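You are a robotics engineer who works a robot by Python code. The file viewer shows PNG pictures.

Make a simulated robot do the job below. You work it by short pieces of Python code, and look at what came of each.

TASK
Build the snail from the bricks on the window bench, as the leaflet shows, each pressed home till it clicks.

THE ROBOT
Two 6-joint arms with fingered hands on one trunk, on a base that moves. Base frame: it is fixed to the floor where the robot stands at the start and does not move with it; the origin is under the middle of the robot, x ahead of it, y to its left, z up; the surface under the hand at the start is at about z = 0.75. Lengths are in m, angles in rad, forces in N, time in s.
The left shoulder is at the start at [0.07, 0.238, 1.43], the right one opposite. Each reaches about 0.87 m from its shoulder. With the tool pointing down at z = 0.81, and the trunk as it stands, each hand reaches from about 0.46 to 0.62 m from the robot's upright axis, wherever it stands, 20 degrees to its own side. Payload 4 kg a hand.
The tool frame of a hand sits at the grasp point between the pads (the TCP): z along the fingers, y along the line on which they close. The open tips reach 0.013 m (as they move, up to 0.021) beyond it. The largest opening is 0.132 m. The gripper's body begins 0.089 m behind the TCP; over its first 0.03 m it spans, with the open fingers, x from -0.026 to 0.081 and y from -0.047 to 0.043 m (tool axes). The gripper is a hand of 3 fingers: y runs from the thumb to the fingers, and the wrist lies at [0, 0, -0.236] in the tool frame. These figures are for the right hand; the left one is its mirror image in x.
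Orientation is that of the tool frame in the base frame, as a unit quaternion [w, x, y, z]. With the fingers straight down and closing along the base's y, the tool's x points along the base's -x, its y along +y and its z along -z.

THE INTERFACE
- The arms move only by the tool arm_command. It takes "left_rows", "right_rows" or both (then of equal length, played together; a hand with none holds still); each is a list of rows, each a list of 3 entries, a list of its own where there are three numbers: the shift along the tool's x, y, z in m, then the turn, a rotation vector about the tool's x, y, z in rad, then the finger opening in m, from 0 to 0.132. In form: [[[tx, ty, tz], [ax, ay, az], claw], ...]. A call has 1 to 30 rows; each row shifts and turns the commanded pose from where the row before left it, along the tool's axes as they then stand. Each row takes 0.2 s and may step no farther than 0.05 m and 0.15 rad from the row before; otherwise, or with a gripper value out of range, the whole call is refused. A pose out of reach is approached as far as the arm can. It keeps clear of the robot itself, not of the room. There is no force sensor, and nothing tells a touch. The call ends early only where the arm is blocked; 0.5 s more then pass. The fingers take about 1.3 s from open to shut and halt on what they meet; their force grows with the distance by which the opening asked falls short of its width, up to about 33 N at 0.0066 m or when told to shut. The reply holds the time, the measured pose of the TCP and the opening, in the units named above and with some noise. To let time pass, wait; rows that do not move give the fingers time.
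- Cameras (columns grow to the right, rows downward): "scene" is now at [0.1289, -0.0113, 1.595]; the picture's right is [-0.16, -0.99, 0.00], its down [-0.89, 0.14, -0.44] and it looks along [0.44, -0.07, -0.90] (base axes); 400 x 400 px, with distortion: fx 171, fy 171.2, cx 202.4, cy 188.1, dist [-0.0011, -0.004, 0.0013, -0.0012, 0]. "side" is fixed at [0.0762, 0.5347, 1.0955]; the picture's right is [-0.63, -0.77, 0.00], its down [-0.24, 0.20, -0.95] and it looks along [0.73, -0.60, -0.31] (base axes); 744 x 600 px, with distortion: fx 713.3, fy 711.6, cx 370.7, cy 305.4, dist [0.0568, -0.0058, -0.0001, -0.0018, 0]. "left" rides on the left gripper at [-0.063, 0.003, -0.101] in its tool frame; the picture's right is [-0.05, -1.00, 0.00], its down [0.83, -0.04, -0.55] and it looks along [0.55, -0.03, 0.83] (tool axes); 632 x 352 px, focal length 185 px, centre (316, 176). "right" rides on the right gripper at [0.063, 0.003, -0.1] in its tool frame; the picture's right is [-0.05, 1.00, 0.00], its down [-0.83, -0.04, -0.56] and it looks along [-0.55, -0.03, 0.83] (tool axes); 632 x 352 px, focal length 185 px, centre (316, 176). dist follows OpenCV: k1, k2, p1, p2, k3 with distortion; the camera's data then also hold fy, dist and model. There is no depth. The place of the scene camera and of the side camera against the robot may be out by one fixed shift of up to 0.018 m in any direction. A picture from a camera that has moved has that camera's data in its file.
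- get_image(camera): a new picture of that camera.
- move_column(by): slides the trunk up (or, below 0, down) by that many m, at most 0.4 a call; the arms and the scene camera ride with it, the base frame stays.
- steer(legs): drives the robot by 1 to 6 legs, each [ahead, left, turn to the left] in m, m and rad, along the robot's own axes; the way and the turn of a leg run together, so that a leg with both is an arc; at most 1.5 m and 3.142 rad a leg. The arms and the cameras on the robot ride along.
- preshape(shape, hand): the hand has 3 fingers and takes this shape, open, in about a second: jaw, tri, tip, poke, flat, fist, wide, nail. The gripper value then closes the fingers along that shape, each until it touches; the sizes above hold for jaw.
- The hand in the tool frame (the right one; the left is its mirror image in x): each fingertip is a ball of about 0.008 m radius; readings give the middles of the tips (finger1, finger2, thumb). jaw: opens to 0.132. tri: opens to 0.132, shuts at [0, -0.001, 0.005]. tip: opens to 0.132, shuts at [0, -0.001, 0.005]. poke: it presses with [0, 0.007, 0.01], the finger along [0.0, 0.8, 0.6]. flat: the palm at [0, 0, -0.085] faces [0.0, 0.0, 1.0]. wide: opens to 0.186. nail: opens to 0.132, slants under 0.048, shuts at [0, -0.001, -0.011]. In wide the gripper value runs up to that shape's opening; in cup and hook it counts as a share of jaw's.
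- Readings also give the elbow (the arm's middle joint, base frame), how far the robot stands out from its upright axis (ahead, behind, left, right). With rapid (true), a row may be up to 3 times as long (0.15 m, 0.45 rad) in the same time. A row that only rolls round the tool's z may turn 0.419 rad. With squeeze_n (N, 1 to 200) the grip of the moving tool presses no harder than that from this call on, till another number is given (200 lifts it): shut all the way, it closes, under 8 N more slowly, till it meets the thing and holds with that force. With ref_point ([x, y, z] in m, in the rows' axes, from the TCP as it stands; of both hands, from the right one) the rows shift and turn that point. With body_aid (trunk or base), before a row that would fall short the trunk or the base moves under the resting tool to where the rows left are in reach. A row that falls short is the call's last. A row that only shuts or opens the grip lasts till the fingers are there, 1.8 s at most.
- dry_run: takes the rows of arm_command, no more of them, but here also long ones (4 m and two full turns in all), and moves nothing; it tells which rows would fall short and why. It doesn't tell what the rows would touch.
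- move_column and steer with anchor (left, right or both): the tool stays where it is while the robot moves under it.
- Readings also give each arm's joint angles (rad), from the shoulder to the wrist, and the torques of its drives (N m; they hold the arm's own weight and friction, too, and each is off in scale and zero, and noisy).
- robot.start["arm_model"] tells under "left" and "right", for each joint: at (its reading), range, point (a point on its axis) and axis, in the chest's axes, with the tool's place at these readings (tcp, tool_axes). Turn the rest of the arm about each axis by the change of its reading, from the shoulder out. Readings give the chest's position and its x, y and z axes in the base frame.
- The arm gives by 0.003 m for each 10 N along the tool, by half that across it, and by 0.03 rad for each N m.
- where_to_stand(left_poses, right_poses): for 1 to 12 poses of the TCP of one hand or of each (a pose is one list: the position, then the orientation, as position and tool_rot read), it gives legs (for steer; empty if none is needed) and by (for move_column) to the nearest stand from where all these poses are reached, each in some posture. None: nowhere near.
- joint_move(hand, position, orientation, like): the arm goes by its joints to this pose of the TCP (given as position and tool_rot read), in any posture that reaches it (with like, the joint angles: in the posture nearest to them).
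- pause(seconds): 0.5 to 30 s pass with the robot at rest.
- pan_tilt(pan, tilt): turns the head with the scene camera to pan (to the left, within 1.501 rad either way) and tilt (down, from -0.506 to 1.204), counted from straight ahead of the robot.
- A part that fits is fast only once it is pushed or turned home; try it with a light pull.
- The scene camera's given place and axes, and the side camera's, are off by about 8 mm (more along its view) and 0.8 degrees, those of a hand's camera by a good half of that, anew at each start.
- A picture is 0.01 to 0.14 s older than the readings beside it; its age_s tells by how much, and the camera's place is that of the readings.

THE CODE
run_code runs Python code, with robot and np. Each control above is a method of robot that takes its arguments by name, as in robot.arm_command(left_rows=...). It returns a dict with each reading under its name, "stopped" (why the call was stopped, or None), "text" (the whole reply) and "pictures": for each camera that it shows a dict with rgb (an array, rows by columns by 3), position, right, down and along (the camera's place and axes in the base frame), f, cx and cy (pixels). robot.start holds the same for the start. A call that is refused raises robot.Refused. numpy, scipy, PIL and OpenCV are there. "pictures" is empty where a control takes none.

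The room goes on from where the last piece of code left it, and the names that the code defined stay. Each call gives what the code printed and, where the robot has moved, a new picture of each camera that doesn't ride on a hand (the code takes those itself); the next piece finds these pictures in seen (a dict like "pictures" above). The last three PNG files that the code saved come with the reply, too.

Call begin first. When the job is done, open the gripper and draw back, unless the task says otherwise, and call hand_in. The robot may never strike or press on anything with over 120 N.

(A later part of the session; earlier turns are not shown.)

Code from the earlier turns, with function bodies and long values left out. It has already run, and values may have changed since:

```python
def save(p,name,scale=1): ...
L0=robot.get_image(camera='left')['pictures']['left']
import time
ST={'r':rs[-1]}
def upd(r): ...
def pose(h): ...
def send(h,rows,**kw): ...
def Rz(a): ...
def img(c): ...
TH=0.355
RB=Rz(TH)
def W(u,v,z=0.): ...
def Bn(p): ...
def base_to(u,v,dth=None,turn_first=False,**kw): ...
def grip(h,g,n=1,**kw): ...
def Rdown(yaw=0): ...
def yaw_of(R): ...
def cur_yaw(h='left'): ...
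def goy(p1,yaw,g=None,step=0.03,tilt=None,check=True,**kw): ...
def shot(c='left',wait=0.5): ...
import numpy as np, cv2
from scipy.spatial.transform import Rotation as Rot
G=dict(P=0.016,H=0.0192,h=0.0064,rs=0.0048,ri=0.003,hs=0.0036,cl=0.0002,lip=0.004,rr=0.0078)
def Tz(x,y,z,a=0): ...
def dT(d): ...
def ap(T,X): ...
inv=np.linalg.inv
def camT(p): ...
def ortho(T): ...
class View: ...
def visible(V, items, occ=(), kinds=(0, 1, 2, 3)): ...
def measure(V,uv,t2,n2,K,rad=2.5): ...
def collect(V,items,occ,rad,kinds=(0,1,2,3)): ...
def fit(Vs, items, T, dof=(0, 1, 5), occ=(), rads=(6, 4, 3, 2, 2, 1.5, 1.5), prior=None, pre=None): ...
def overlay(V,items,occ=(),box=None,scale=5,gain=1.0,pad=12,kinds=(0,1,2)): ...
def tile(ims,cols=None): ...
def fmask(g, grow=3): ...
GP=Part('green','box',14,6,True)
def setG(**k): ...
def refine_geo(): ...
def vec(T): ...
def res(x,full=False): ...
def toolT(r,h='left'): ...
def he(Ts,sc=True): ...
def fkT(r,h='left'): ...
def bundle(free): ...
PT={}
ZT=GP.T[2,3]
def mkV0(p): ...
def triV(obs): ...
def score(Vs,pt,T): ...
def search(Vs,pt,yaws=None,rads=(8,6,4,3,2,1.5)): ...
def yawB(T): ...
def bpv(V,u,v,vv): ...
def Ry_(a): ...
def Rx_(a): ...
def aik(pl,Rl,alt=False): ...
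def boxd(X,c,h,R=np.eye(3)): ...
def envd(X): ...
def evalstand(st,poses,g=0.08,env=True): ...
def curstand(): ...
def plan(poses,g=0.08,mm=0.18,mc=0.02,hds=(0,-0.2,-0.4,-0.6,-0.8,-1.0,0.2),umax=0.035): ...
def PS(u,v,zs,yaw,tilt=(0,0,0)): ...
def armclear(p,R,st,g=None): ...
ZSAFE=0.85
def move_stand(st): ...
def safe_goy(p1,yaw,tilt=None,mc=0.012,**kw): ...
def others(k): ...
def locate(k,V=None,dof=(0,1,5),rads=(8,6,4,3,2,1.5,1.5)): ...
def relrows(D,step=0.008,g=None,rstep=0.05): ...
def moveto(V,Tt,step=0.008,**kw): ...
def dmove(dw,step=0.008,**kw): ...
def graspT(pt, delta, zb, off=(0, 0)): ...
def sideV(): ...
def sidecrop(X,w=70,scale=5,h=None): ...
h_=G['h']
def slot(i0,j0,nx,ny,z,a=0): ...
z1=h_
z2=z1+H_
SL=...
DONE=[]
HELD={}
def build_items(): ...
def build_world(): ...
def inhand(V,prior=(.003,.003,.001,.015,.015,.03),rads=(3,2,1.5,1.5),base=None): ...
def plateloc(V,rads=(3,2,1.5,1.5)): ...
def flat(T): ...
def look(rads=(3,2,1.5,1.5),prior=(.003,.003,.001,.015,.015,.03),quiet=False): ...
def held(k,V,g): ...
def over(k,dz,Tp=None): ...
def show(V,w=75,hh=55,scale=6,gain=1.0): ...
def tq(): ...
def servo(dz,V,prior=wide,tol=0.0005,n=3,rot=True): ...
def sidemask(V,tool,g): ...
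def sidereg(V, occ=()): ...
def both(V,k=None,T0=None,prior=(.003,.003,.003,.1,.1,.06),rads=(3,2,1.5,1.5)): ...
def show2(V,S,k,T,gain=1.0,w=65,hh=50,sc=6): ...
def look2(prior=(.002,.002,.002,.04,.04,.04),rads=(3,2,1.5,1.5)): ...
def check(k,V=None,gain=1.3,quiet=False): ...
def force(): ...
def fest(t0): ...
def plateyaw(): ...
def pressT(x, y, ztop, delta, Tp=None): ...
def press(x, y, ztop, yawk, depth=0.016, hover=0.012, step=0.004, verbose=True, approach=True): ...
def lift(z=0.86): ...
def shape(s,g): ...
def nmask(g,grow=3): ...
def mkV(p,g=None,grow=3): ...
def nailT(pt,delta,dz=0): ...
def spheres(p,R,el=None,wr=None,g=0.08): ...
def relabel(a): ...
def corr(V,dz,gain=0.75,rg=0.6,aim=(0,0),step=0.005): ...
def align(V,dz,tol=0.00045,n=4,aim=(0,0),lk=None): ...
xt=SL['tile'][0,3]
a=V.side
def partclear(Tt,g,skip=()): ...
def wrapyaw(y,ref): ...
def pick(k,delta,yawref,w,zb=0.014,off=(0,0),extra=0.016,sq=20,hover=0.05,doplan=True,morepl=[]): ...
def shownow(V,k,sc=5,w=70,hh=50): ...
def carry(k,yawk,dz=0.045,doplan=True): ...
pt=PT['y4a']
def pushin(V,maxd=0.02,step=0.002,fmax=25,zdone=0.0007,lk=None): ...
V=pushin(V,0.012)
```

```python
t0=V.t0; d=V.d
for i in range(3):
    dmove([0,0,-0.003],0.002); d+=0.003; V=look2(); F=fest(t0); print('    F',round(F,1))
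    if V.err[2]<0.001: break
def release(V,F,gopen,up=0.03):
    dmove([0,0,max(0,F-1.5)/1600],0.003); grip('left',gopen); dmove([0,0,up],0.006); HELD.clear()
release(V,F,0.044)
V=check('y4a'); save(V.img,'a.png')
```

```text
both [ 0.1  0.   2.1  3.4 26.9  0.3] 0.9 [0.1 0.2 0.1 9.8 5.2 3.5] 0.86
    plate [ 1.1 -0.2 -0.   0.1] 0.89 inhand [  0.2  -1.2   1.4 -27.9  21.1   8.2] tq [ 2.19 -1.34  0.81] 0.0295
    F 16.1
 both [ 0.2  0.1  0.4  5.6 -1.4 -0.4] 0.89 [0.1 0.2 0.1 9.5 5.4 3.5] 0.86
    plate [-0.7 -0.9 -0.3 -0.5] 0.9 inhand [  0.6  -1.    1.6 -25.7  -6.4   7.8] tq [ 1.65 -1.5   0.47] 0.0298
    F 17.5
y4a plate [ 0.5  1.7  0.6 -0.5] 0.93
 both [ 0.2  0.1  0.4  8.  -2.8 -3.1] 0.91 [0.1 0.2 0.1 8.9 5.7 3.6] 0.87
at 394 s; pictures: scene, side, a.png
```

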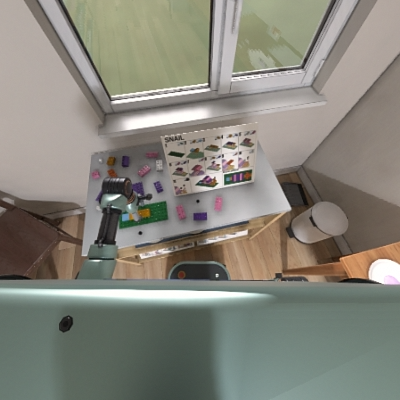

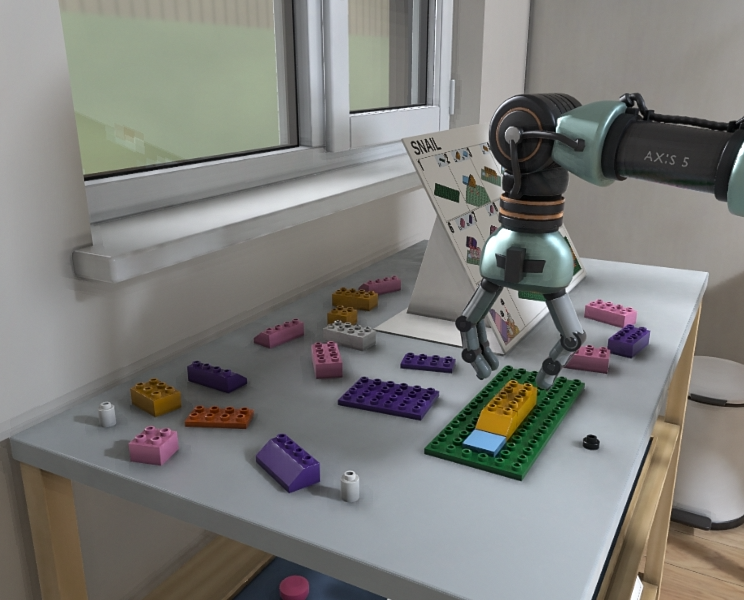

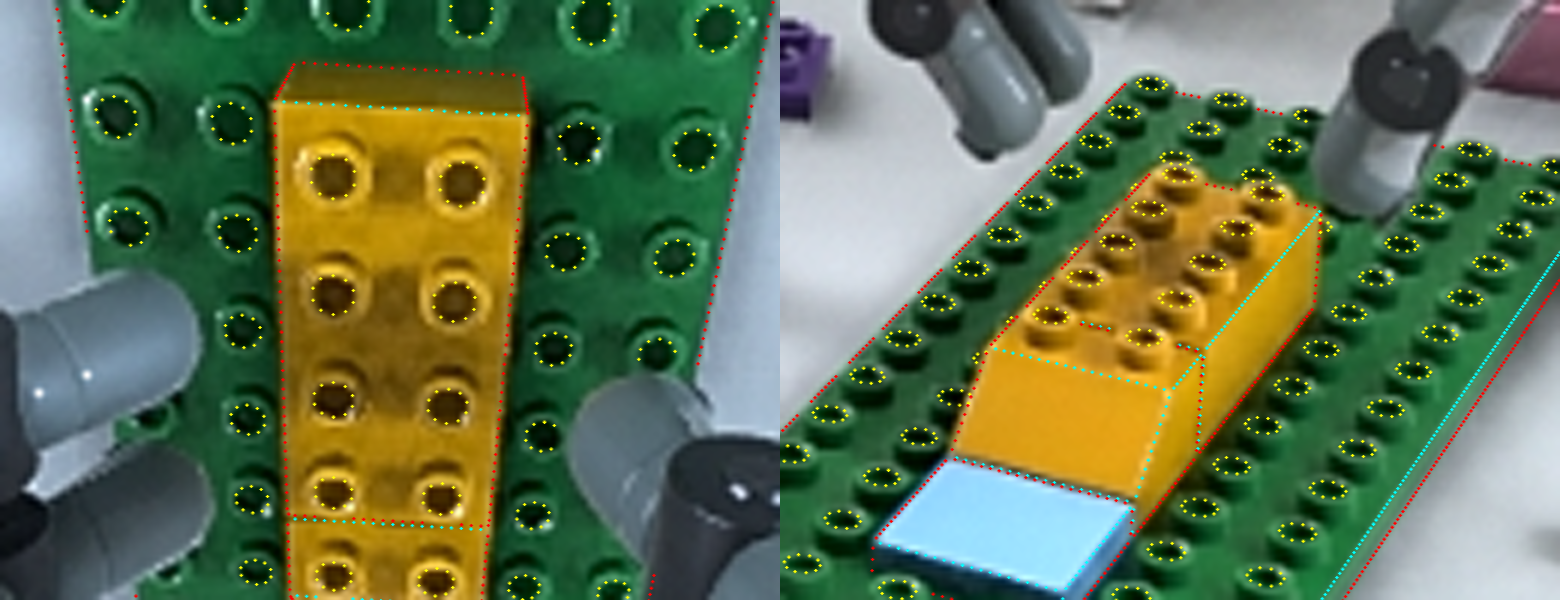

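```python
DONE.append('y4a')
grip('left',0.0,squeeze_n=200)
V=press(SL['y4a'][0,3],0,z2+G['hs']-0.0026,-1,depth=0.022,step=0.0055); a=V.side
dmove([0,0,0.005]); grip('left',0.048); V=check('y4a')
save(tile([a,V.img[:,780:]]),'a.png')
for k in ['y4b','ksb','y2']: print(k,Bn(PT[k].T[:3,3]),yawB(PT[k].T))
```

```text
d 5.5 tcp [-0.4  0.3 -2.3] F 5.0 tips y [-1.4 -0.2  2.4] z [3.6 3.1 0.5]
  d 11.0 tcp [-0.2  0.  -2.9] F 12.5 tips y [-1.   0.   0.6] z [2.4 2.2 2. ]
  d 16.5 tcp [-0.2  0.5 -3.3] F 18.9 tips y [-1.2 -0.7  0.6] z [1.9 1.8 2. ]
  d 22.0 tcp [-0.2  0.8 -3.7] F 27.8 tips y [-1.2 -0.7  1.2] z [1.9 1.8 0.6]
y4a plate [-0.7  1.7  1.2 -4.7] 0.94
 both [ 0.2  0.1  0.2  3.5 -7.  -3.3] 0.93 [0.1 0.2 0.1 9.3 5.7 3.7] 0.85
y4b [ 0.8082 -0.4242  0.7508] 0.08777470798121101
ksb [ 0.8122 -0.5073  0.7508] 2.688113769525877
y2 [ 0.7801 -0.3449  0.7508] 0.032937260413105296
at 412 s; pictures: scene, side, a.png
```

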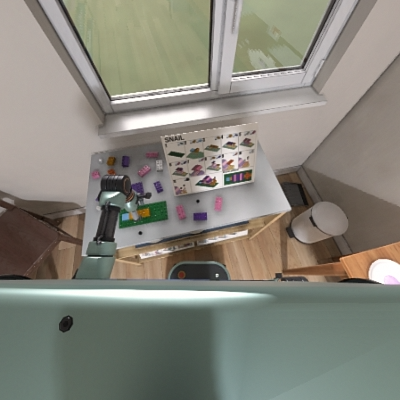

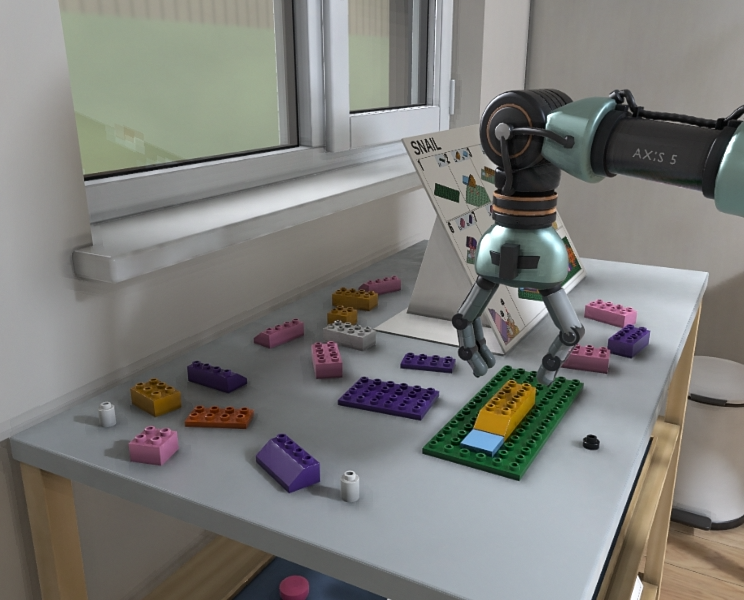

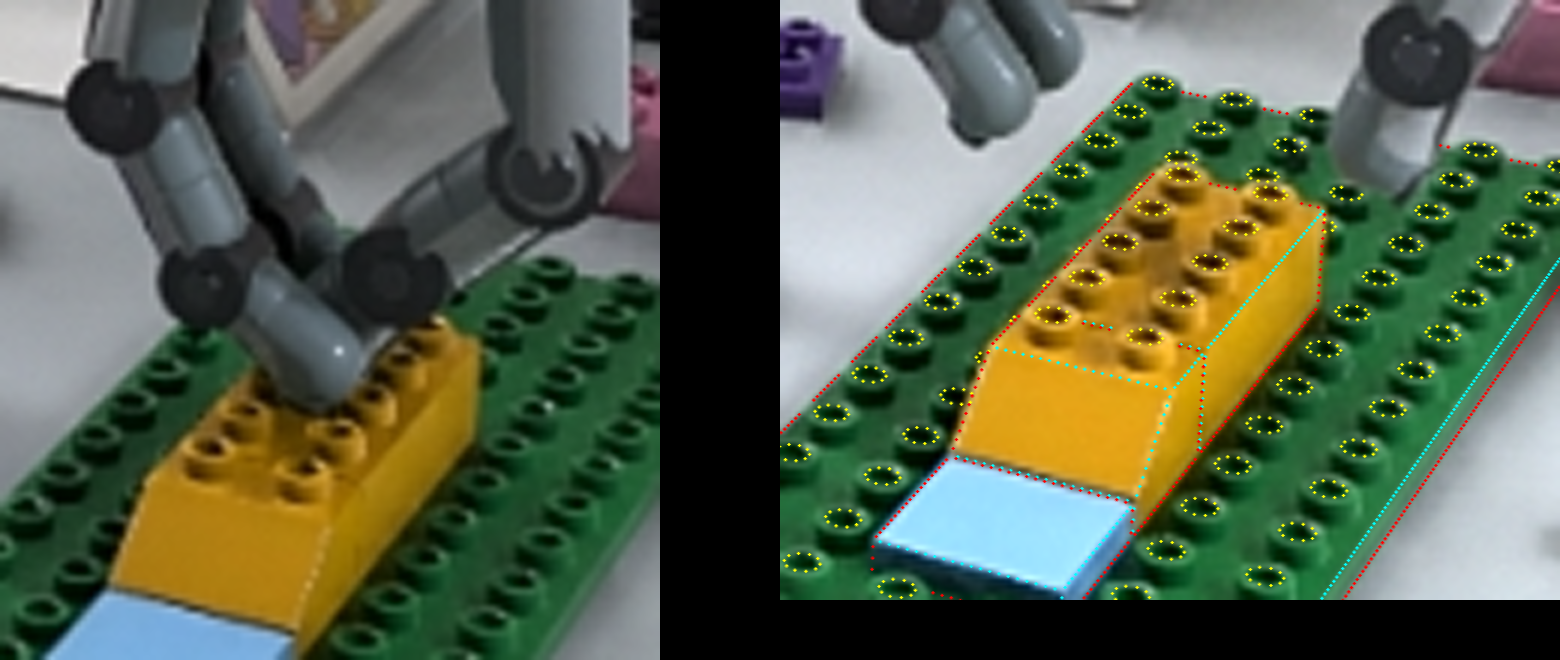

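```python
def deepsearch(k,delta,yawref,g,tilts,offs=[(0,0)],umax=0.04,top=3):
    pt=PT[k]; res=[]
    for tl in tilts:
      for off in offs:
        Tg=graspT(pt,delta,0.0125,off); yw=wrapyaw(yawB(pt.T)+delta,yawref)
        Rt=Rot.from_rotvec(Tg[:3,:3]@np.array(tl)).as_matrix(); R=Rt@Tg[:3,:3]; ball=Tg[:3,3]+Tg[:3,2]*0.0048; p=ball-R[:,2]*0.0048
        poses=[(p+W(0,dv,dz),R,yw) for dv,dz in[(0,0),(0,0.04),(0.08,0.04)]]
        X,r=spheres(p,R,g=g); hc=(envd(Bn(X)).min(1)-r).min()
        if hc<0.005: continue
        best=None
        for hd in np.arange(-1.7,-0.3,0.2):
            for v in np.arange(-0.42,0.0,0.05):
                for cz in np.arange(1.05,1.42,0.06):
                    st=(umax,v,hd,cz); m,_,Q=evalstand(st,poses,g,False)
                    if m<0.1: continue
                    cR=Rz(TH+hd);cp=W(umax,v,cz); ac=9
                    for pp,RR,_ in poses:
                        q,el,wr=aik(cR.T@(pp-cp),cR.T@RR); X,r=spheres(pp,RR,cR@el+cp,cR@wr+cp,g); ac=min(ac,(envd(Bn(X[-11:])).min(1)-r[-11:]).min())
                    sc=min(ac,0.04)+0.02*min(m,0.3)+0.003*(cz-1.2)
                    if best is None or sc>best[0]: best=(sc,np.round(st,2),round(m,2),round(ac,3),Q[0].round(2))
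        print(k,'yaw',round(yw,2),'tilt',tl,'lean',Bn(-R[:,2])[:2].round(2),'off',off,'hand clear',round(hc,3),best and best[1:])
t0=time.time()
deepsearch('y4b',np.pi,-3,0.046,[(0,0,0),(0,0.1,0),(0,-0.1,0)],[(0,0),(-0.008,0)])
deepsearch('y4b',-np.pi/2,-1.5,0.078,[(0.07,0,0),(-0.07,0,0),(0.07,0.3,0),(-0.07,0.3,0),(0.07,-0.3,0),(-0.07,-0.3,0)])
print(time.time()-t0)
```

```text
y4b yaw -3.05 tilt (0, 0, 0) lean [0. 0.] off (0, 0) hand clear 0.007 (array([ 0.04, -0.32, -1.3 ,  1.29]), np.float64(0.23), np.float64(-0.001), array([-0.03,  1.04,  0.  ,  0.85,  1.17, -1.21, -0.84]))
y4b yaw -3.05 tilt (0, 0, 0) lean [0. 0.] off (-0.008, 0) hand clear 0.009 (array([ 0.04, -0.32, -1.3 ,  1.35]), np.float64(0.12), np.float64(0.002), array([ 0.19,  0.88,  0.  ,  0.54,  1.  , -1.12, -1.01]))
y4b yaw -1.48 tilt (-0.07, 0, 0) lean [-0.07 -0.01] off (0, 0) hand clear 0.012 (array([ 0.04, -0.42, -1.3 ,  1.35]), np.float64(0.24), np.float64(-0.003), array([-0.27,  1.02,  0.  ,  0.76,  1.34, -0.94,  0.58]))
y4b yaw -1.48 tilt (-0.07, 0.3, 0) lean [-0.04 -0.3 ] off (0, 0) hand clear 0.009 (array([ 0.04, -0.37, -1.3 ,  1.29]), np.float64(0.29), np.float64(-0.022), array([ 0.04,  0.98,  0.  ,  0.84,  0.81, -1.39,  0.83]))
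y4b yaw -1.48 tilt (-0.07, -0.3, 0) lean [-0.09  0.29] off (0, 0) hand clear 0.015 (array([ 0.04, -0.07, -1.3 ,  1.11]), np.float64(0.39), np.float64(0.018), array([ 0.57,  0.9 ,  0.  ,  1.  ,  0.86, -1.46,  0.95]))
0.6507754325866699
at 412 s; pictures: none, as the robot has not moved
```

```python
lift(0.87)
pl=evalstand(curstand(),PS(0.40,-0.06,[0.87],-0.2)); print(pl[:2])
safe_goy(W(0.40,-0.06,0.87),-0.2); Va=mkV(shot())
safe_goy(W(0.36,0.08,0.87),-0.2); Vb=mkV(shot())
save(np.vstack([cv2.resize(V.p['rgb'][60:320,250:630],None,fx=3,fy=3,interpolation=cv2.INTER_CUBIC) for V in (Va,Vb)]),'a.png')
print(ST['r']['stands out'],curstand())
```

```text
(np.float64(0.3734276448735536), np.float64(0.29426663555136134))
Traceback (most recent call last):
  File "code63", line 5, in <module>
    safe_goy(W(0.36,0.08,0.87),-0.2); Vb=mkV(shot())
    ~~~~~~~~^^^^^^^^^^^^^^^^^^^^^^^^
  File "code37", line 30, in safe_goy
    assert m>mc,('clearance',m)
           ^^^^
AssertionError: ('clearance', -1)
at 417 s; pictures: scene, side
```

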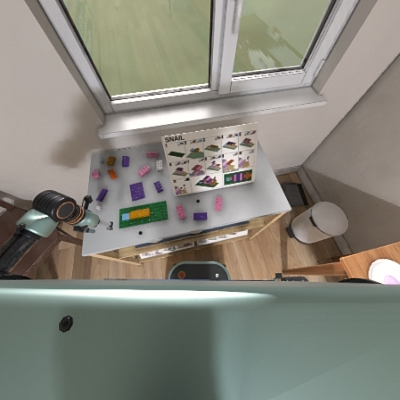

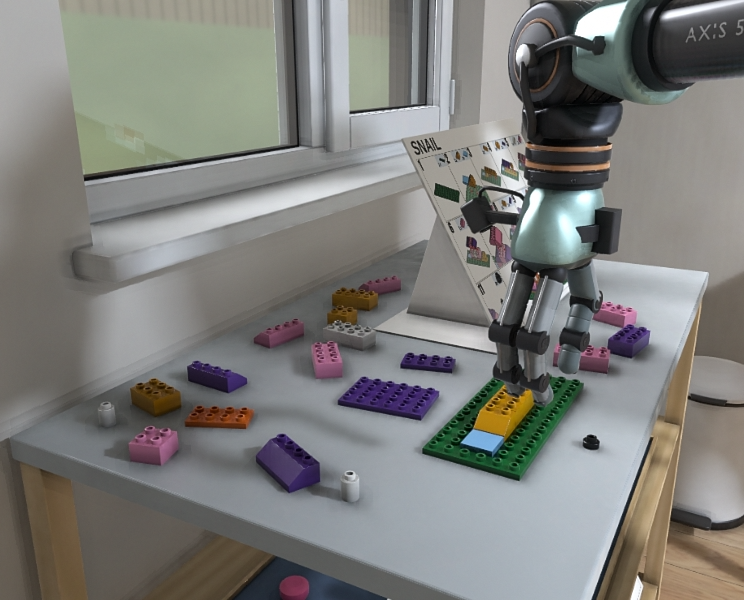

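```python
print(evalstand(curstand(),PS(0.28,-0.03,[0.87],0.7))[:2])
safe_goy(W(0.28,-0.03,0.87),0.7); Vb=mkV(shot())
safe_goy(W(0.28,-0.03,0.87),-1.0); safe_goy(W(0.28,-0.05,0.87),-3.4); Vc=mkV(shot())
save(np.vstack([cv2.resize(V.p['rgb'][:290],None,fx=2.2,fy=2.2,interpolation=cv2.INTER_CUBIC) for V in (Vb,Vc)]),'a.png')
print(ST['r']['stands out'],curstand())
```

```text
(-1, -1)
Traceback (most recent call last):
  File "code64", line 3, in <module>
    safe_goy(W(0.28,-0.03,0.87),0.7); Vb=mkV(shot())
    ~~~~~~~~^^^^^^^^^^^^^^^^^^^^^^^^
  File "code37", line 30, in safe_goy
    assert m>mc,('clearance',m)
           ^^^^
AssertionError: ('clearance', -1)
at 417 s; pictures: none, as the robot has not moved
```

```python
safe_goy(W(0.36,-0.10,0.87),-0.2); Vb=mkV(shot()); Cs=View(img('scene'))
save(tile([cv2.resize(Vb.p['rgb'][80:280,280:520],None,fx=4,fy=4,interpolation=cv2.INTER_CUBIC),cv2.resize(Cs.p['rgb'][200:300,130:250],None,fx=8,fy=8,interpolation=cv2.INTER_CUBIC)]),'a.png')
print(ST['r']['stands out'],curstand())
```

```text
[0.356, 0.258, 0.507, 0.377] [ 0.0314 -0.3699 -0.197   1.3617]
at 418 s; pictures: scene, side, a.png
```

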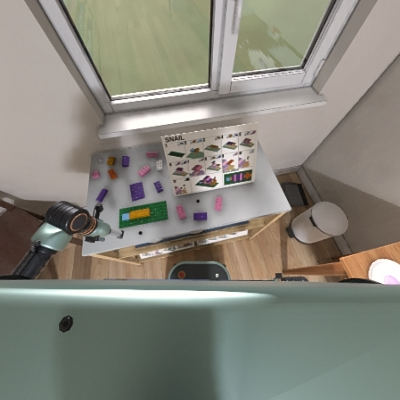

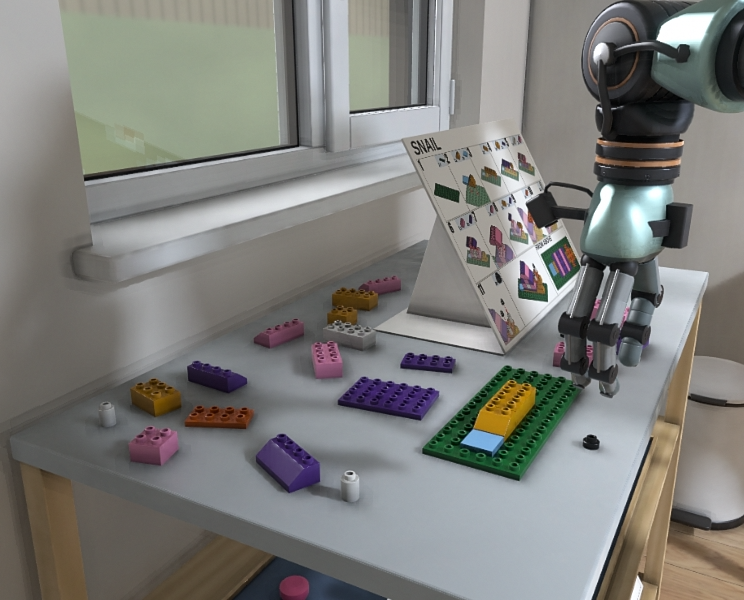

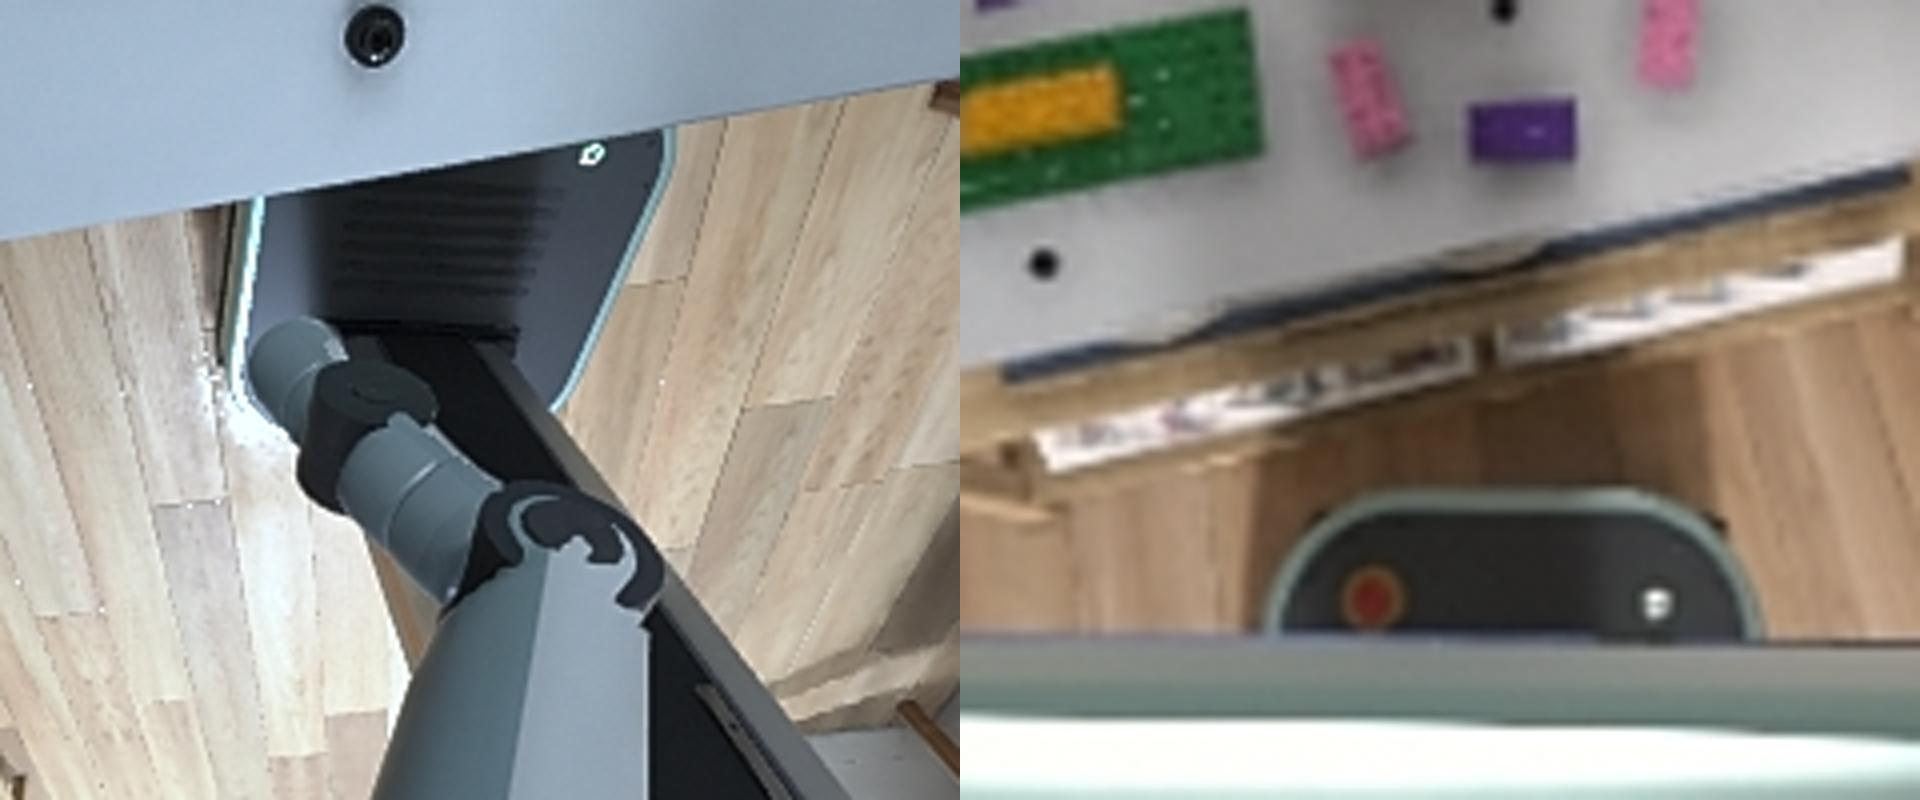

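```python
c=curstand()
def toR(b): return Rz(c[2]).T@(b-np.array([c[0],c[1],0]))
lamp=triV([(Vb,280+592/4,80+154/4),(Cs,130+(1657-960)/8-.5,200+603/8-.5)]); print(toR(lamp))
zb_=lamp[2]
for n,uv in dict(front=(1510,489),left=(1264,630),right=(1762,635),cornerL=(1300,528),cornerR=(1708,520)).items(): print(n,toR(Bn(Cs.bp(130+(uv[0]-960)/8-.5,200+uv[1]/8-.5,zb_))))
for uv in [(1288,514),(1725,522)]: print('wheel',toR(Bn(Cs.bp(130+(uv[0]-960)/8-.5,200+uv[1]/8-.5,0.06))))
for uv in [(665,190),(580,385),(250,200),(230,380)]: print(toR(Bn(Vb.bp(280+uv[0]/4,80+uv[1]/4,zb_))))
for z in [0,0.1,0.2,0.3]: print('shelf front at z',z,Bn(Cs.bp(130+(1400-960)/8,200+402/8,z)),'leg',Bn(Cs.bp(130+(1060-960)/8,200+520/8,z)))
```

```text
[ 0.1429 -0.1003  0.2776]
front [0.2168 0.0265 0.2776]
left [0.1119 0.224  0.2776]
right [ 0.108  -0.1786  0.2776]
cornerL [0.187  0.2011 0.2776]
cornerR [ 0.1929 -0.1394  0.2776]
wheel [0.2101 0.2491 0.06  ]
wheel [ 0.2026 -0.1801  0.06  ]
[ 0.1236 -0.1904  0.2776]
[-0.1049 -0.1942  0.2776]
[0.094  0.2106 0.2776]
[-0.1181  0.2059  0.2776]
shelf front at z 0 [ 0.3716 -0.2893  0.    ] leg [0.327  0.0675 0.    ]
shelf front at z 0.1 [ 0.3575 -0.2962  0.1   ] leg [0.3158 0.0372 0.1   ]
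shelf front at z 0.2 [ 0.3433 -0.3032  0.2   ] leg [0.3045 0.0069 0.2   ]
shelf front at z 0.3 [ 0.3291 -0.3101  0.3   ] leg [ 0.2933 -0.0234  0.3   ]
at 418 s; pictures: none, as the robot has not moved
```

```python
def umaxf(h): return 0.33-(0.228*abs(np.cos(h))+0.215*abs(np.sin(h)))
def deepsearch(k,delta,yawref,g,tilts,offs=[(0,0)],zb=0.0125):
    pt=PT[k]; res=[]
    for tl in tilts:
      for off in offs:
        Tg=graspT(pt,delta,zb,off); yw=wrapyaw(yawB(pt.T)+delta,yawref)
        Rt=Rot.from_rotvec(Tg[:3,:3]@np.array(tl)).as_matrix(); R=Rt@Tg[:3,:3]; ball=Tg[:3,3]+Tg[:3,2]*0.0048; p=ball-R[:,2]*0.0048
        poses=[(p+W(0,dv,dz),R,yw) for dv,dz in[(0,0),(0,0.04),(0.06,0.04),(0.13,0.04)]]
        X,r=spheres(p,R,g=g); D=envd(Bn(X))-r[:,None]; hc=D.min(0)
        if hc.min()<0.003: print(k,tl,off,'hand',hc.round(3)); continue
        best=None
        for hd in [-1.75,-1.65,-1.57,-1.45,-1.3,-1.1,-0.9]:
            for v in np.arange(-0.48,0.0,0.03):
                for cz in np.arange(1.08,1.48,0.04):
                    um=umaxf(hd); st=(um,v,hd,cz); m,_,Q=evalstand(st,poses,g,False)
                    if m<0.12: continue
                    cR=Rz(TH+hd);cp=W(um,v,cz); ac=9
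                    for pp,RR,_ in poses:
                        q,el,wr=aik(cR.T@(pp-cp),cR.T@RR); X,r=spheres(pp,RR,cR@el+cp,cR@wr+cp,g); ac=min(ac,(envd(Bn(X[-11:])).min(1)-r[-11:]).min())
                    sc=min(ac,0.045)+0.02*min(m,0.3)+0.003*(cz-1.2)
                    if best is None or sc>best[0]: best=(sc,np.round(st,3),round(float(m),2),round(float(ac),3),Q[0].round(2))
        print(k,'yaw',round(yw,2),'tilt',tl,'lean',Bn(-R[:,2])[:2].round(2),'off',off,'hand',hc.round(3),best and best[1:])
deepsearch('y4b',np.pi,-3,0.046,[(0,0,0),(0.12,0,0),(-0.12,0,0)],[(0,0),(-0.006,0)])
deepsearch('y4b',-np.pi/2,-1.5,0.078,[(-0.07,0,0),(-0.07,-0.2,0),(-0.07,-0.35,0),(-0.12,-0.3,0)])
deepsearch('ksb',0,-3.6,0.078,[(0,0,0),(0,0.15,0),(0,-0.15,0),(0.12,0,0),(-0.12,0,0)])
deepsearch('ksb',np.pi,-0.4,0.078,[(0,0,0),(0,0.15,0),(0,-0.15,0),(0,0.3,0),(0,-0.3,0)])
deepsearch('y2',np.pi,-3,0.046,[(0,0,0)])
deepsearch('y2',-np.pi/2,-1.5,0.046,[(0,0,0)])
```

```text
y4b yaw -3.05 tilt (0, 0, 0) lean [0. 0.] off (0, 0) hand [0.062 0.017 0.007 0.052] (array([ 0.115, -0.21 , -1.57 ,  1.4  ]), 0.18, 0.019, array([-0.12,  0.88,  0.  ,  0.64,  1.22, -0.96, -0.77]))
y4b yaw -3.05 tilt (0, 0, 0) lean [0. 0.] off (-0.006, 0) hand [0.056 0.011 0.013 0.058] (array([ 0.115, -0.21 , -1.57 ,  1.4  ]), 0.17, 0.021, array([-0.16,  0.89,  0.  ,  0.7 ,  1.22, -0.95, -0.73]))
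y4b yaw -3.05 tilt (0.12, 0, 0) lean [ 0.01 -0.12] off (0, 0) hand [0.064 0.018 0.006 0.049] (array([ 0.089, -0.18 , -1.45 ,  1.32 ]), 0.19, 0.004, array([ 0.26,  0.86,  0.  ,  0.66,  0.81, -1.32, -0.7 ]))
y4b yaw -3.05 tilt (0.12, 0, 0) lean [ 0.01 -0.12] off (-0.006, 0) hand [0.058 0.012 0.012 0.055] (array([ 0.115, -0.24 , -1.57 ,  1.4  ]), 0.19, 0.006, array([-0.14,  0.88,  0.  ,  0.66,  1.12, -1.04, -0.7 ]))
y4b yaw -3.05 tilt (-0.12, 0, 0) lean [-0.01  0.12] off (0, 0) hand [0.059 0.016 0.008 0.054] (array([ 0.115, -0.18 , -1.57 ,  1.4  ]), 0.18, 0.024, array([-0.12,  0.88,  0.  ,  0.65,  1.32, -0.87, -0.83]))
y4b yaw -3.05 tilt (-0.12, 0, 0) lean [-0.01  0.12] off (-0.006, 0) hand [0.053 0.01  0.014 0.06 ] (array([ 0.115, -0.18 , -1.57 ,  1.4  ]), 0.17, 0.022, array([-0.16,  0.88,  0.  ,  0.7 ,  1.32, -0.86, -0.79]))
y4b yaw -1.48 tilt (-0.07, 0, 0) lean [-0.07 -0.01] off (0, 0) hand [0.045 0.019 0.012 0.035] (array([ 0.115, -0.21 , -1.57 ,  1.4  ]), 0.13, 0.015, array([-0.22,  0.89,  0.  ,  0.78,  1.15, -0.9 ,  0.95]))
y4b yaw -1.48 tilt (-0.07, -0.2, 0) lean [-0.09  0.19] off (0, 0) hand [0.041 0.018 0.014 0.036] (array([ 0.115, -0.36 , -1.57 ,  1.44 ]), 0.14, 0.019, array([-0.57,  0.83,  0.  ,  0.65,  2.  , -0.55,  0.2 ]))
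y4b yaw -1.48 tilt (-0.07, -0.35, 0) lean [-0.1   0.34] off (0, 0) hand [0.041 0.017 0.016 0.036] (array([ 0.062, -0.03 , -1.3  ,  1.2  ]), 0.27, 0.024, array([ 0.59,  0.74,  0.  ,  0.81,  0.76, -1.23,  0.87]))
y4b yaw -1.48 tilt (-0.12, -0.3, 0) lean [-0.14  0.28] off (0, 0) hand [0.03  0.015 0.021 0.039] (array([ 0.062, -0.03 , -1.3  ,  1.16 ]), 0.36, 0.013, array([ 0.59,  0.75,  0.  ,  0.95,  0.68, -1.36,  0.97]))
ksb yaw -3.6 tilt (0, 0, 0) lean [0. 0.] off (0, 0) hand [0.066 0.028 0.006 0.048] (array([ 0.089, -0.48 , -1.45 ,  1.4  ]), 0.18, -0.001, array([-0.39,  0.94,  0.  ,  0.64,  1.54, -0.84, -1.62]))
ksb yaw -3.6 tilt (0, 0.15, 0) lean [-0.13  0.07] off (0, 0) hand [0.034 0.01  0.023 0.067] (array([ 0.089, -0.48 , -1.45 ,  1.44 ]), 0.13, -0.006, array([-0.35,  0.84,  0.  ,  0.57,  1.52, -0.63, -1.7 ]))
ksb (0, -0.15, 0) (0, 0) hand [ 0.098  0.047 -0.011  0.015]
ksb yaw -3.6 tilt (0.12, 0, 0) lean [-0.05 -0.11] off (0, 0) hand [0.053 0.021 0.012 0.06 ] (array([ 0.115, -0.48 , -1.57 ,  1.44 ]), 0.14, 0.002, array([-0.45,  0.84,  0.  ,  0.58,  1.44, -0.74, -1.5 ]))
ksb (-0.12, 0, 0) (0, 0) hand [ 0.078  0.034 -0.001  0.035]
ksb (0, 0, 0) (0, 0) hand [ 0.066  0.059 -0.026  0.018]
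ksb (0, 0.15, 0) (0, 0) hand [ 0.098  0.063 -0.024  0.002]
ksb (0, -0.15, 0) (0, 0) hand [ 0.034  0.043 -0.017  0.035]
ksb (0, 0.3, 0) (0, 0) hand [ 0.13   0.062 -0.025 -0.016]
ksb (0, -0.3, 0) (0, 0) hand [0.005 0.01  0.002 0.054]
y2 yaw -3.11 tilt (0, 0, 0) lean [0. 0.] off (0, 0) hand [0.034 0.04  0.035 0.08 ] (array([ 0.115, -0.03 , -1.57 ,  1.36 ]), 0.17, 0.026, array([ 0.04,  0.86,  0.  ,  0.79,  0.99, -1.13, -0.6 ]))
y2 yaw -1.54 tilt (0, 0, 0) lean [0. 0.] off (0, 0) hand [0.034 0.043 0.032 0.068] (array([ 0.115, -0.03 , -1.57 ,  1.36 ]), 0.17, 0.026, array([ 0.04,  0.86,  0.  ,  0.79,  1.  , -1.13,  0.97]))
at 418 s; pictures: none, as the robot has not moved
```

```python
VL=mkV0(L0)
for n,uv in dict(shelf_foot=(590,412),shelf_foot2=(460,445),chair_f1=(503,195),chair_f2=(483,316),chair_f3=(325,133)).items(): print(n,Bn(VL.bp(uv[0]/2,uv[1]/2,0.0)))
for z in [0.45]: print('seat',[Bn(VL.bp(u/2,v/2,z)) for u,v in[(437,250),(432,330),(150,170)]])
for z in [0.85,0.9]: print('back',[Bn(VL.bp(u/2,v/2,z)) for u,v in[(0,175),(0,450)]])
def pathok(p0,y0,p1,y1,st,g=0.05,n=12):
    ps=[(p0+(p1-p0)*s,Rdown(y0+(y1-y0)*s),y0+(y1-y0)*s) for s in np.linspace(0,1,n)]
    m,cl,Q=evalstand(st,ps,g); return round(float(m),2),round(float(cl),3),(None if Q is None else round(float(Q[:,1].max()),2))
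def RPs(st,x,y,z): return W(st[0],st[1],0)+Rz(TH+st[2])@np.array([x,y,z])
s1=(0.012,-0.2,-1.0,1.44)
print(pathok(RPs(s1,0.36,0.33,0.85),-3.05,RPs(s1,0.13,0.66,0.85),-2.48,s1),Bn(RPs(s1,0.13,0.66,0.85)))
s2=(0.012,-0.09,-1.57,1.44); print(Bn(RPs(s2,0.13,0.66,0.85)))
s3=(0.112,-0.2,-1.57,1.40)
for v in [-0.2,-0.25,-0.3,-0.35,-0.424]: print(v,[pathok(W(u,v,z),-3.05,W(u,v,z),-3.05,s3,0.046,1) for u,z in[(0.8,0.765),(0.8,0.805),(0.78,0.82),(0.75,0.85)]])
```

```text
shelf_foot [-0.2705  0.4862  0.    ]
shelf_foot2 [-0.2846  1.0871  0.    ]
chair_f1 [0.5635 0.4258 0.    ]
chair_f2 [0.2424 0.6729 0.    ]
chair_f3 [0.8322 0.7882 0.    ]
seat [array([0.5524, 0.4153, 0.45  ]), array([0.4131, 0.5195, 0.45  ]), array([0.7985, 0.7736, 0.45  ])]
back [array([0.7307, 0.3933, 0.85  ]), array([0.5693, 0.6836, 0.85  ])]
back [array([0.7141, 0.3164, 0.9   ]), array([0.5862, 0.5462, 0.9   ])]
(0.2, 0.062, 1.2) [0.6376 0.0472 0.85  ]
[ 0.6721 -0.2195  0.85  ]
-0.2 [(0.29, 0.015, 0.95), (0.0, 0.021, 1.11), (-0.22, -1.0, None), (-1.0, -1.0, None)]
-0.25 [(0.31, 0.015, 0.97), (0.1, 0.021, 1.14), (-0.14, -1.0, None), (-1.0, -1.0, None)]
-0.3 [(0.3, 0.015, 0.96), (0.25, 0.021, 1.13), (0.02, 0.046, 1.27), (-1.0, -1.0, None)]
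-0.35 [(0.28, 0.015, 0.94), (0.41, 0.021, 1.09), (0.25, 0.031, 1.21), (-1.0, -1.0, None)]
-0.424 [(0.17, 0.009, 0.87), (0.33, 0.015, 0.99), (0.45, -0.003, 1.07), (0.33, -0.021, 1.29)]
at 418 s; pictures: none, as the robot has not moved
```

```python
def base_go(u,v,hd):
    # turn only where the base's corners clear the bench
    c=curstand(); lo,hi=sorted([c[2],hd]); ut=min(umaxf(h) for h in np.linspace(lo,hi,20))
    if abs(hd-c[2])>0.02 and min(c[0],u)>ut+0.006:
        base_to(ut,c[1]); base_to(ut,c[1],hd); base_to(u,v)
    elif abs(hd-c[2])>0.02 and c[0]>ut+0.006: base_to(u,v,hd,turn_first=False)
    elif abs(hd-c[2])>0.02 and u>ut+0.006: base_to(u,v,hd,turn_first=True)
    else: base_to(u,v,hd)
grip('left',0.046)
c=curstand(); safe_goy(RPs(c,0.36,0.33,0.85),-2.25)
upd(robot.move_column(by=0.08)); p=pose('left')[0]; safe_goy(np.r_[p[:2],0.85],-2.25)
base_to(0.01,-0.2); base_to(0.01,-0.2,-1.0)
c=curstand(); print(c,cur_yaw(),Bn(pose('left')[0]))
safe_goy(RPs(c,0.15,0.66,0.85),-2.48,step=0.02)
print(Bn(pose('left')[0]),ST['r']['left_joint angles'])
```

```text
base [ 0.0113 -0.2029 -0.195 ]
base [ 0.0072 -0.2005 -0.978 ]
[ 0.0072 -0.2005 -0.978   1.4392] -3.032358532555569 [ 0.4873 -0.3193  0.8511]
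[0.638  0.044  0.8495] [-0.878, 1.187, 0.0, 1.236, 1.623, -0.634, -0.475]
at 435 s; pictures: scene, side
```

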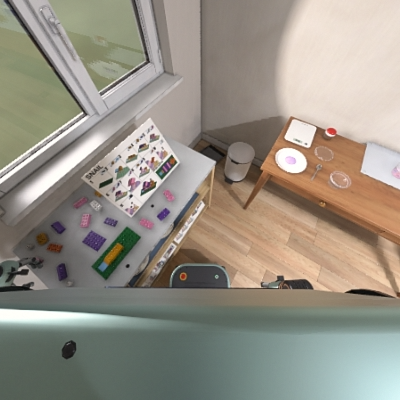

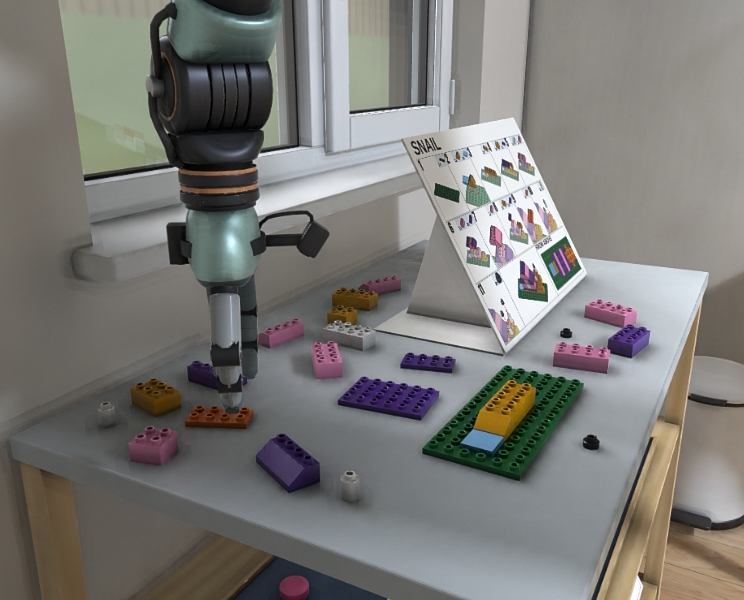

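```python
base_to(0.008,-0.05); base_to(0.008,-0.05,-1.57)
c=curstand(); print(Bn(pose('left')[0]),cur_yaw(),armclear(*pose('left'),c))
base_to(0.07,-0.05)
upd(robot.pan_tilt(pan=0.5,tilt=1.2))
V=mkV(shot()); save(V.p['rgb'][::-1,::-1],'a.png',2)
Cs=View(img('scene')); save(Cs.p,'b.png',2)
print(Bn(pose('left')[0]),ST['r']['stands out'])
```

```text
base [ 0.0126 -0.054  -0.982 ]
base [ 0.0114 -0.0434 -1.578 ]
[ 0.6651 -0.1923  0.849 ] -3.0794381981994428 0.09579300298978852
base [ 0.0667 -0.0535 -1.581 ]
[ 0.7237 -0.2007  0.85  ] [0.252, 0.253, 0.712, 0.377]
at 443 s; pictures: scene, side, a.png, b.png
```

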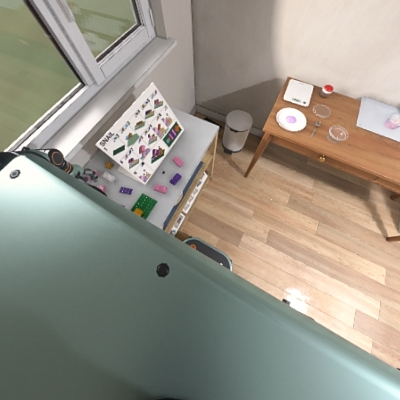

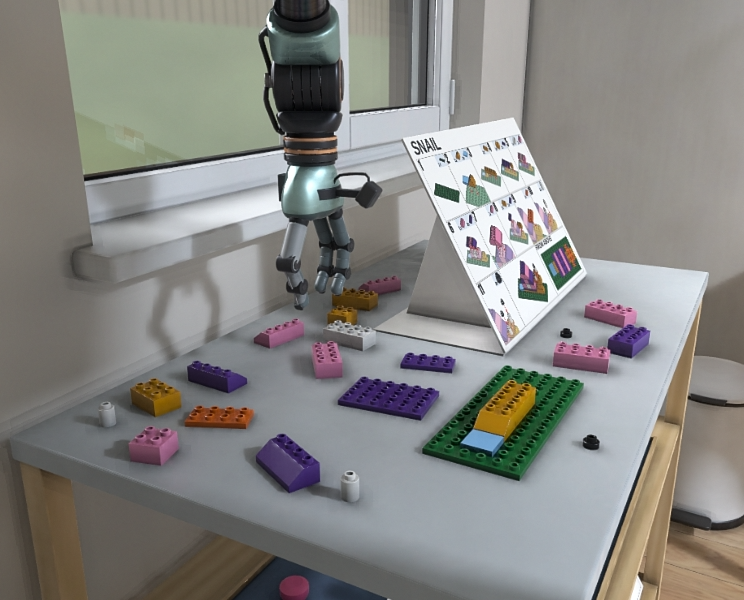

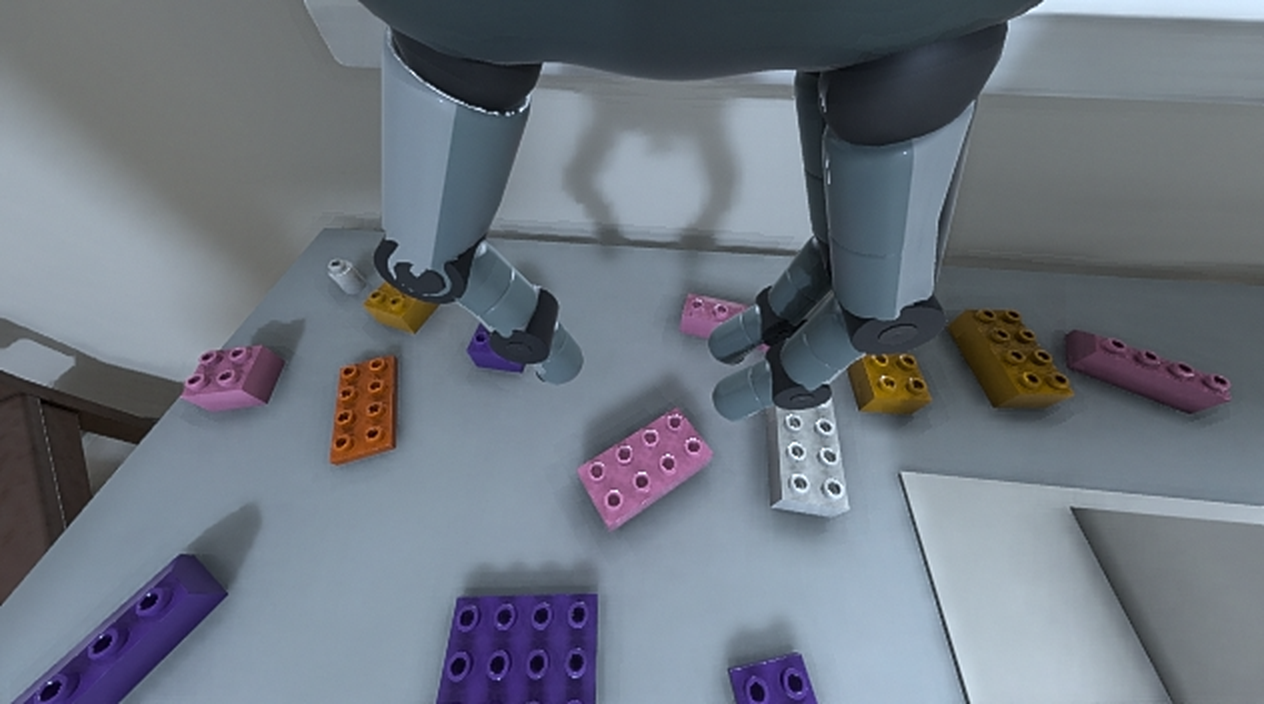

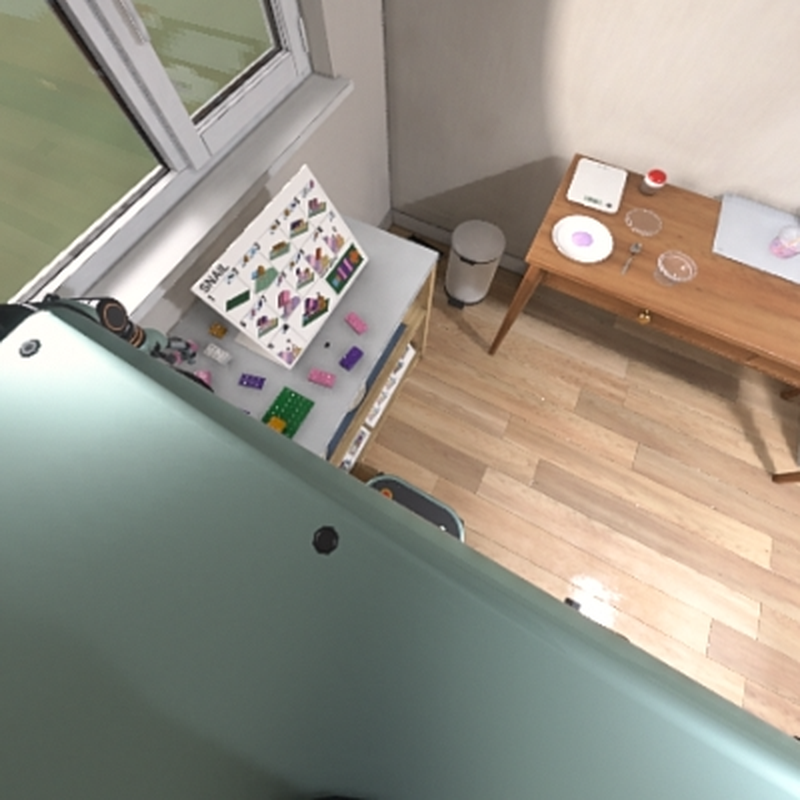

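```python
for k in ['y4b','ksb','y2','w4','k4a','org']: locate(k,V); print('    ',Bn(PT[k].T[:3,3]),yawB(PT[k].T))
print('wedge corner',Bn(V.bp(632-1071/2,352-507/2,ZT+0.002)),'stand corner',Bn(V.bp(632-901/2,352-471/2,ZT+0.002)))
c=curstand(); print(pathok(pose('left')[0],-3.05,W(0.735,-0.2,0.815),-3.05,c))
safe_goy(W(0.735,-0.2,0.815),-3.05,step=0.015)
for st in [(0.067,-0.12,-1.58,1.44),(0.067,-0.12,-1.58,1.41),(0.105,-0.12,-1.58,1.41),(0.105,-0.2,-1.58,1.41)]:
    print(st,[pathok(W(u,v,0.812),-3.05,W(u,v,0.812),-3.05,st,0.046,1) for u,v in[(0.735,-0.2),(0.735,-0.265),(0.775,-0.265),(0.79,-0.265),(0.79,-0.34)]])
```

```text
y4b moved [ 1.8 -2.8  0.   0.   0.  17.2] 364 0.87 0.2
     [ 0.8102 -0.4268  0.7508] 0.10499435624644837
ksb moved [-3.3  1.8  0.   0.   0.  11.1] 261 0.82 0.17
     [ 0.8144 -0.5103  0.7508] 2.6991651442517473
y2 moved [ 1.2 -1.3  0.   0.   0.   9.4] 103 0.94 0.16
     [ 0.7814 -0.3462  0.7508] 0.042353665549283104
w4 moved [-0.5 -1.   0.   0.   0.  13.2] 258 0.97 0.16
     [ 0.7333 -0.2889  0.7508] 1.529055412460993
k4a moved [ 0.1 -1.4  0.   0.   0.   0. ] 395 0.9 0.22
     [ 0.7128 -0.2039  0.7508] 0.6861769129792519
org moved [-0.5 -1.2  0.   0.   0.  -1.2] 353 0.91 0.19
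     [ 0.7317 -0.033   0.7508] 2.0073094675113285
wedge corner [ 0.7209 -0.4289  0.7528] stand corner [ 0.7299 -0.3449  0.7528]
(0.24, 0.085, 1.18)
(0.067, -0.12, -1.58, 1.44) [(0.3, 0.084, 1.01), (0.38, 0.047, 0.99), (0.21, 0.047, 0.95), (0.1, 0.034, 0.93), (-1.0, -1.0, None)]
(0.067, -0.12, -1.58, 1.41) [(0.1, 0.084, 1.16), (0.33, 0.047, 1.12), (0.32, 0.047, 1.06), (0.25, 0.034, 1.04), (0.15, 0.034, 0.96)]
(0.105, -0.12, -1.58, 1.41) [(-0.03, -1.0, None), (0.21, 0.047, 1.16), (0.34, 0.047, 1.12), (0.4, 0.034, 1.09), (0.34, 0.034, 1.0)]
(0.105, -0.2, -1.58, 1.41) [(-0.2, -1.0, None), (-0.07, -1.0, None), (0.06, 0.047, 1.16), (0.13, 0.034, 1.13), (0.38, 0.034, 1.1)]
at 444 s; pictures: scene, side
```

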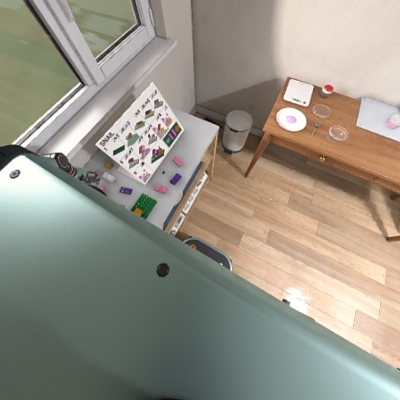

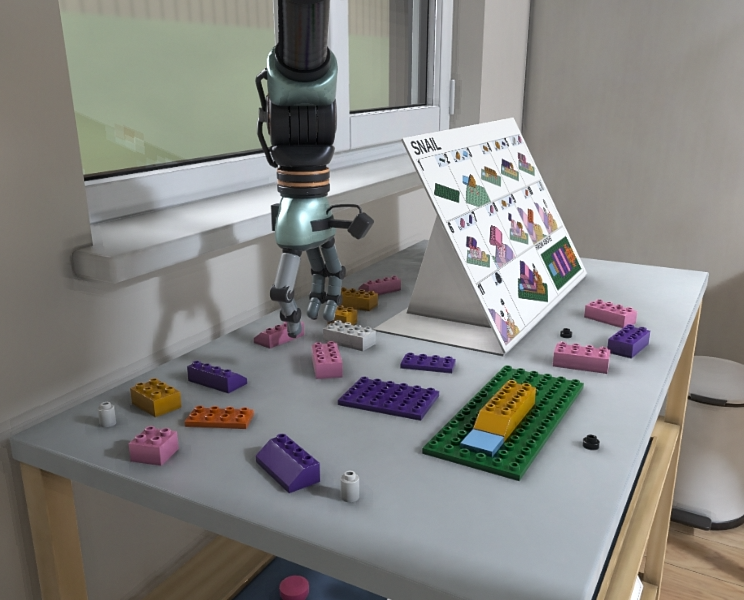

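```python
base_to(0.067,-0.12)
p=Bn(pose('left')[0]); safe_goy(W(0.745,p[1],0.82),-3.05,step=0.01)
upd(robot.move_column(by=-0.03,anchor='left'))
base_to(0.103,-0.12); print(Bn(pose('left')[0]),curstand())
V2=mkV(shot()); S=sideV()
def drawenv(V,sc=2,rot=True):
    im=cv2.resize(V.p['rgb'],None,fx=sc,fy=sc,interpolation=cv2.INTER_CUBIC); vs=np.linspace(-0.03,-0.8,160)
    L=[np.c_[0*vs+0.86,vs,0*vs+0.882],np.c_[0*vs+0.86,vs,0*vs+0.909],np.c_[0*vs+0.915,vs,0*vs+0.882],np.c_[0*vs+0.6905,vs,0*vs+1.0135][vs<-0.35]]
    s=np.linspace(0,1,50); L+=[np.c_[0.5402+0.1503*s,0*s-0.35,0.7508+0.2627*s],np.c_[0.723-0.15*0.2*s,0*s-0.429,0.7508+0.2*s]]
    for X in L:
        X=X@RB.T; X=X[ap(inv(V.T),X)[:,2]>0.02]
        for u,v in V.pj(X):
            if abs(u)<2000 and abs(v)<2000: cv2.circle(im,(int((u+.5)*sc),int((v+.5)*sc)),1,(255,0,0),-1)
    return im[::-1,::-1] if rot else im
save(np.vstack([drawenv(V)[:300],drawenv(V2)]),'a.png'); save(drawenv(S,2.5,False)[250:950,100:1400],'b.png')
```

```text
base [ 0.0657 -0.12   -1.582 ]
base [ 0.1033 -0.1161 -1.581 ]
[ 0.7831 -0.267   0.8188] [ 0.1033 -0.1161 -1.581   1.411 ]
at 450 s; pictures: scene, side, a.png, b.png
```

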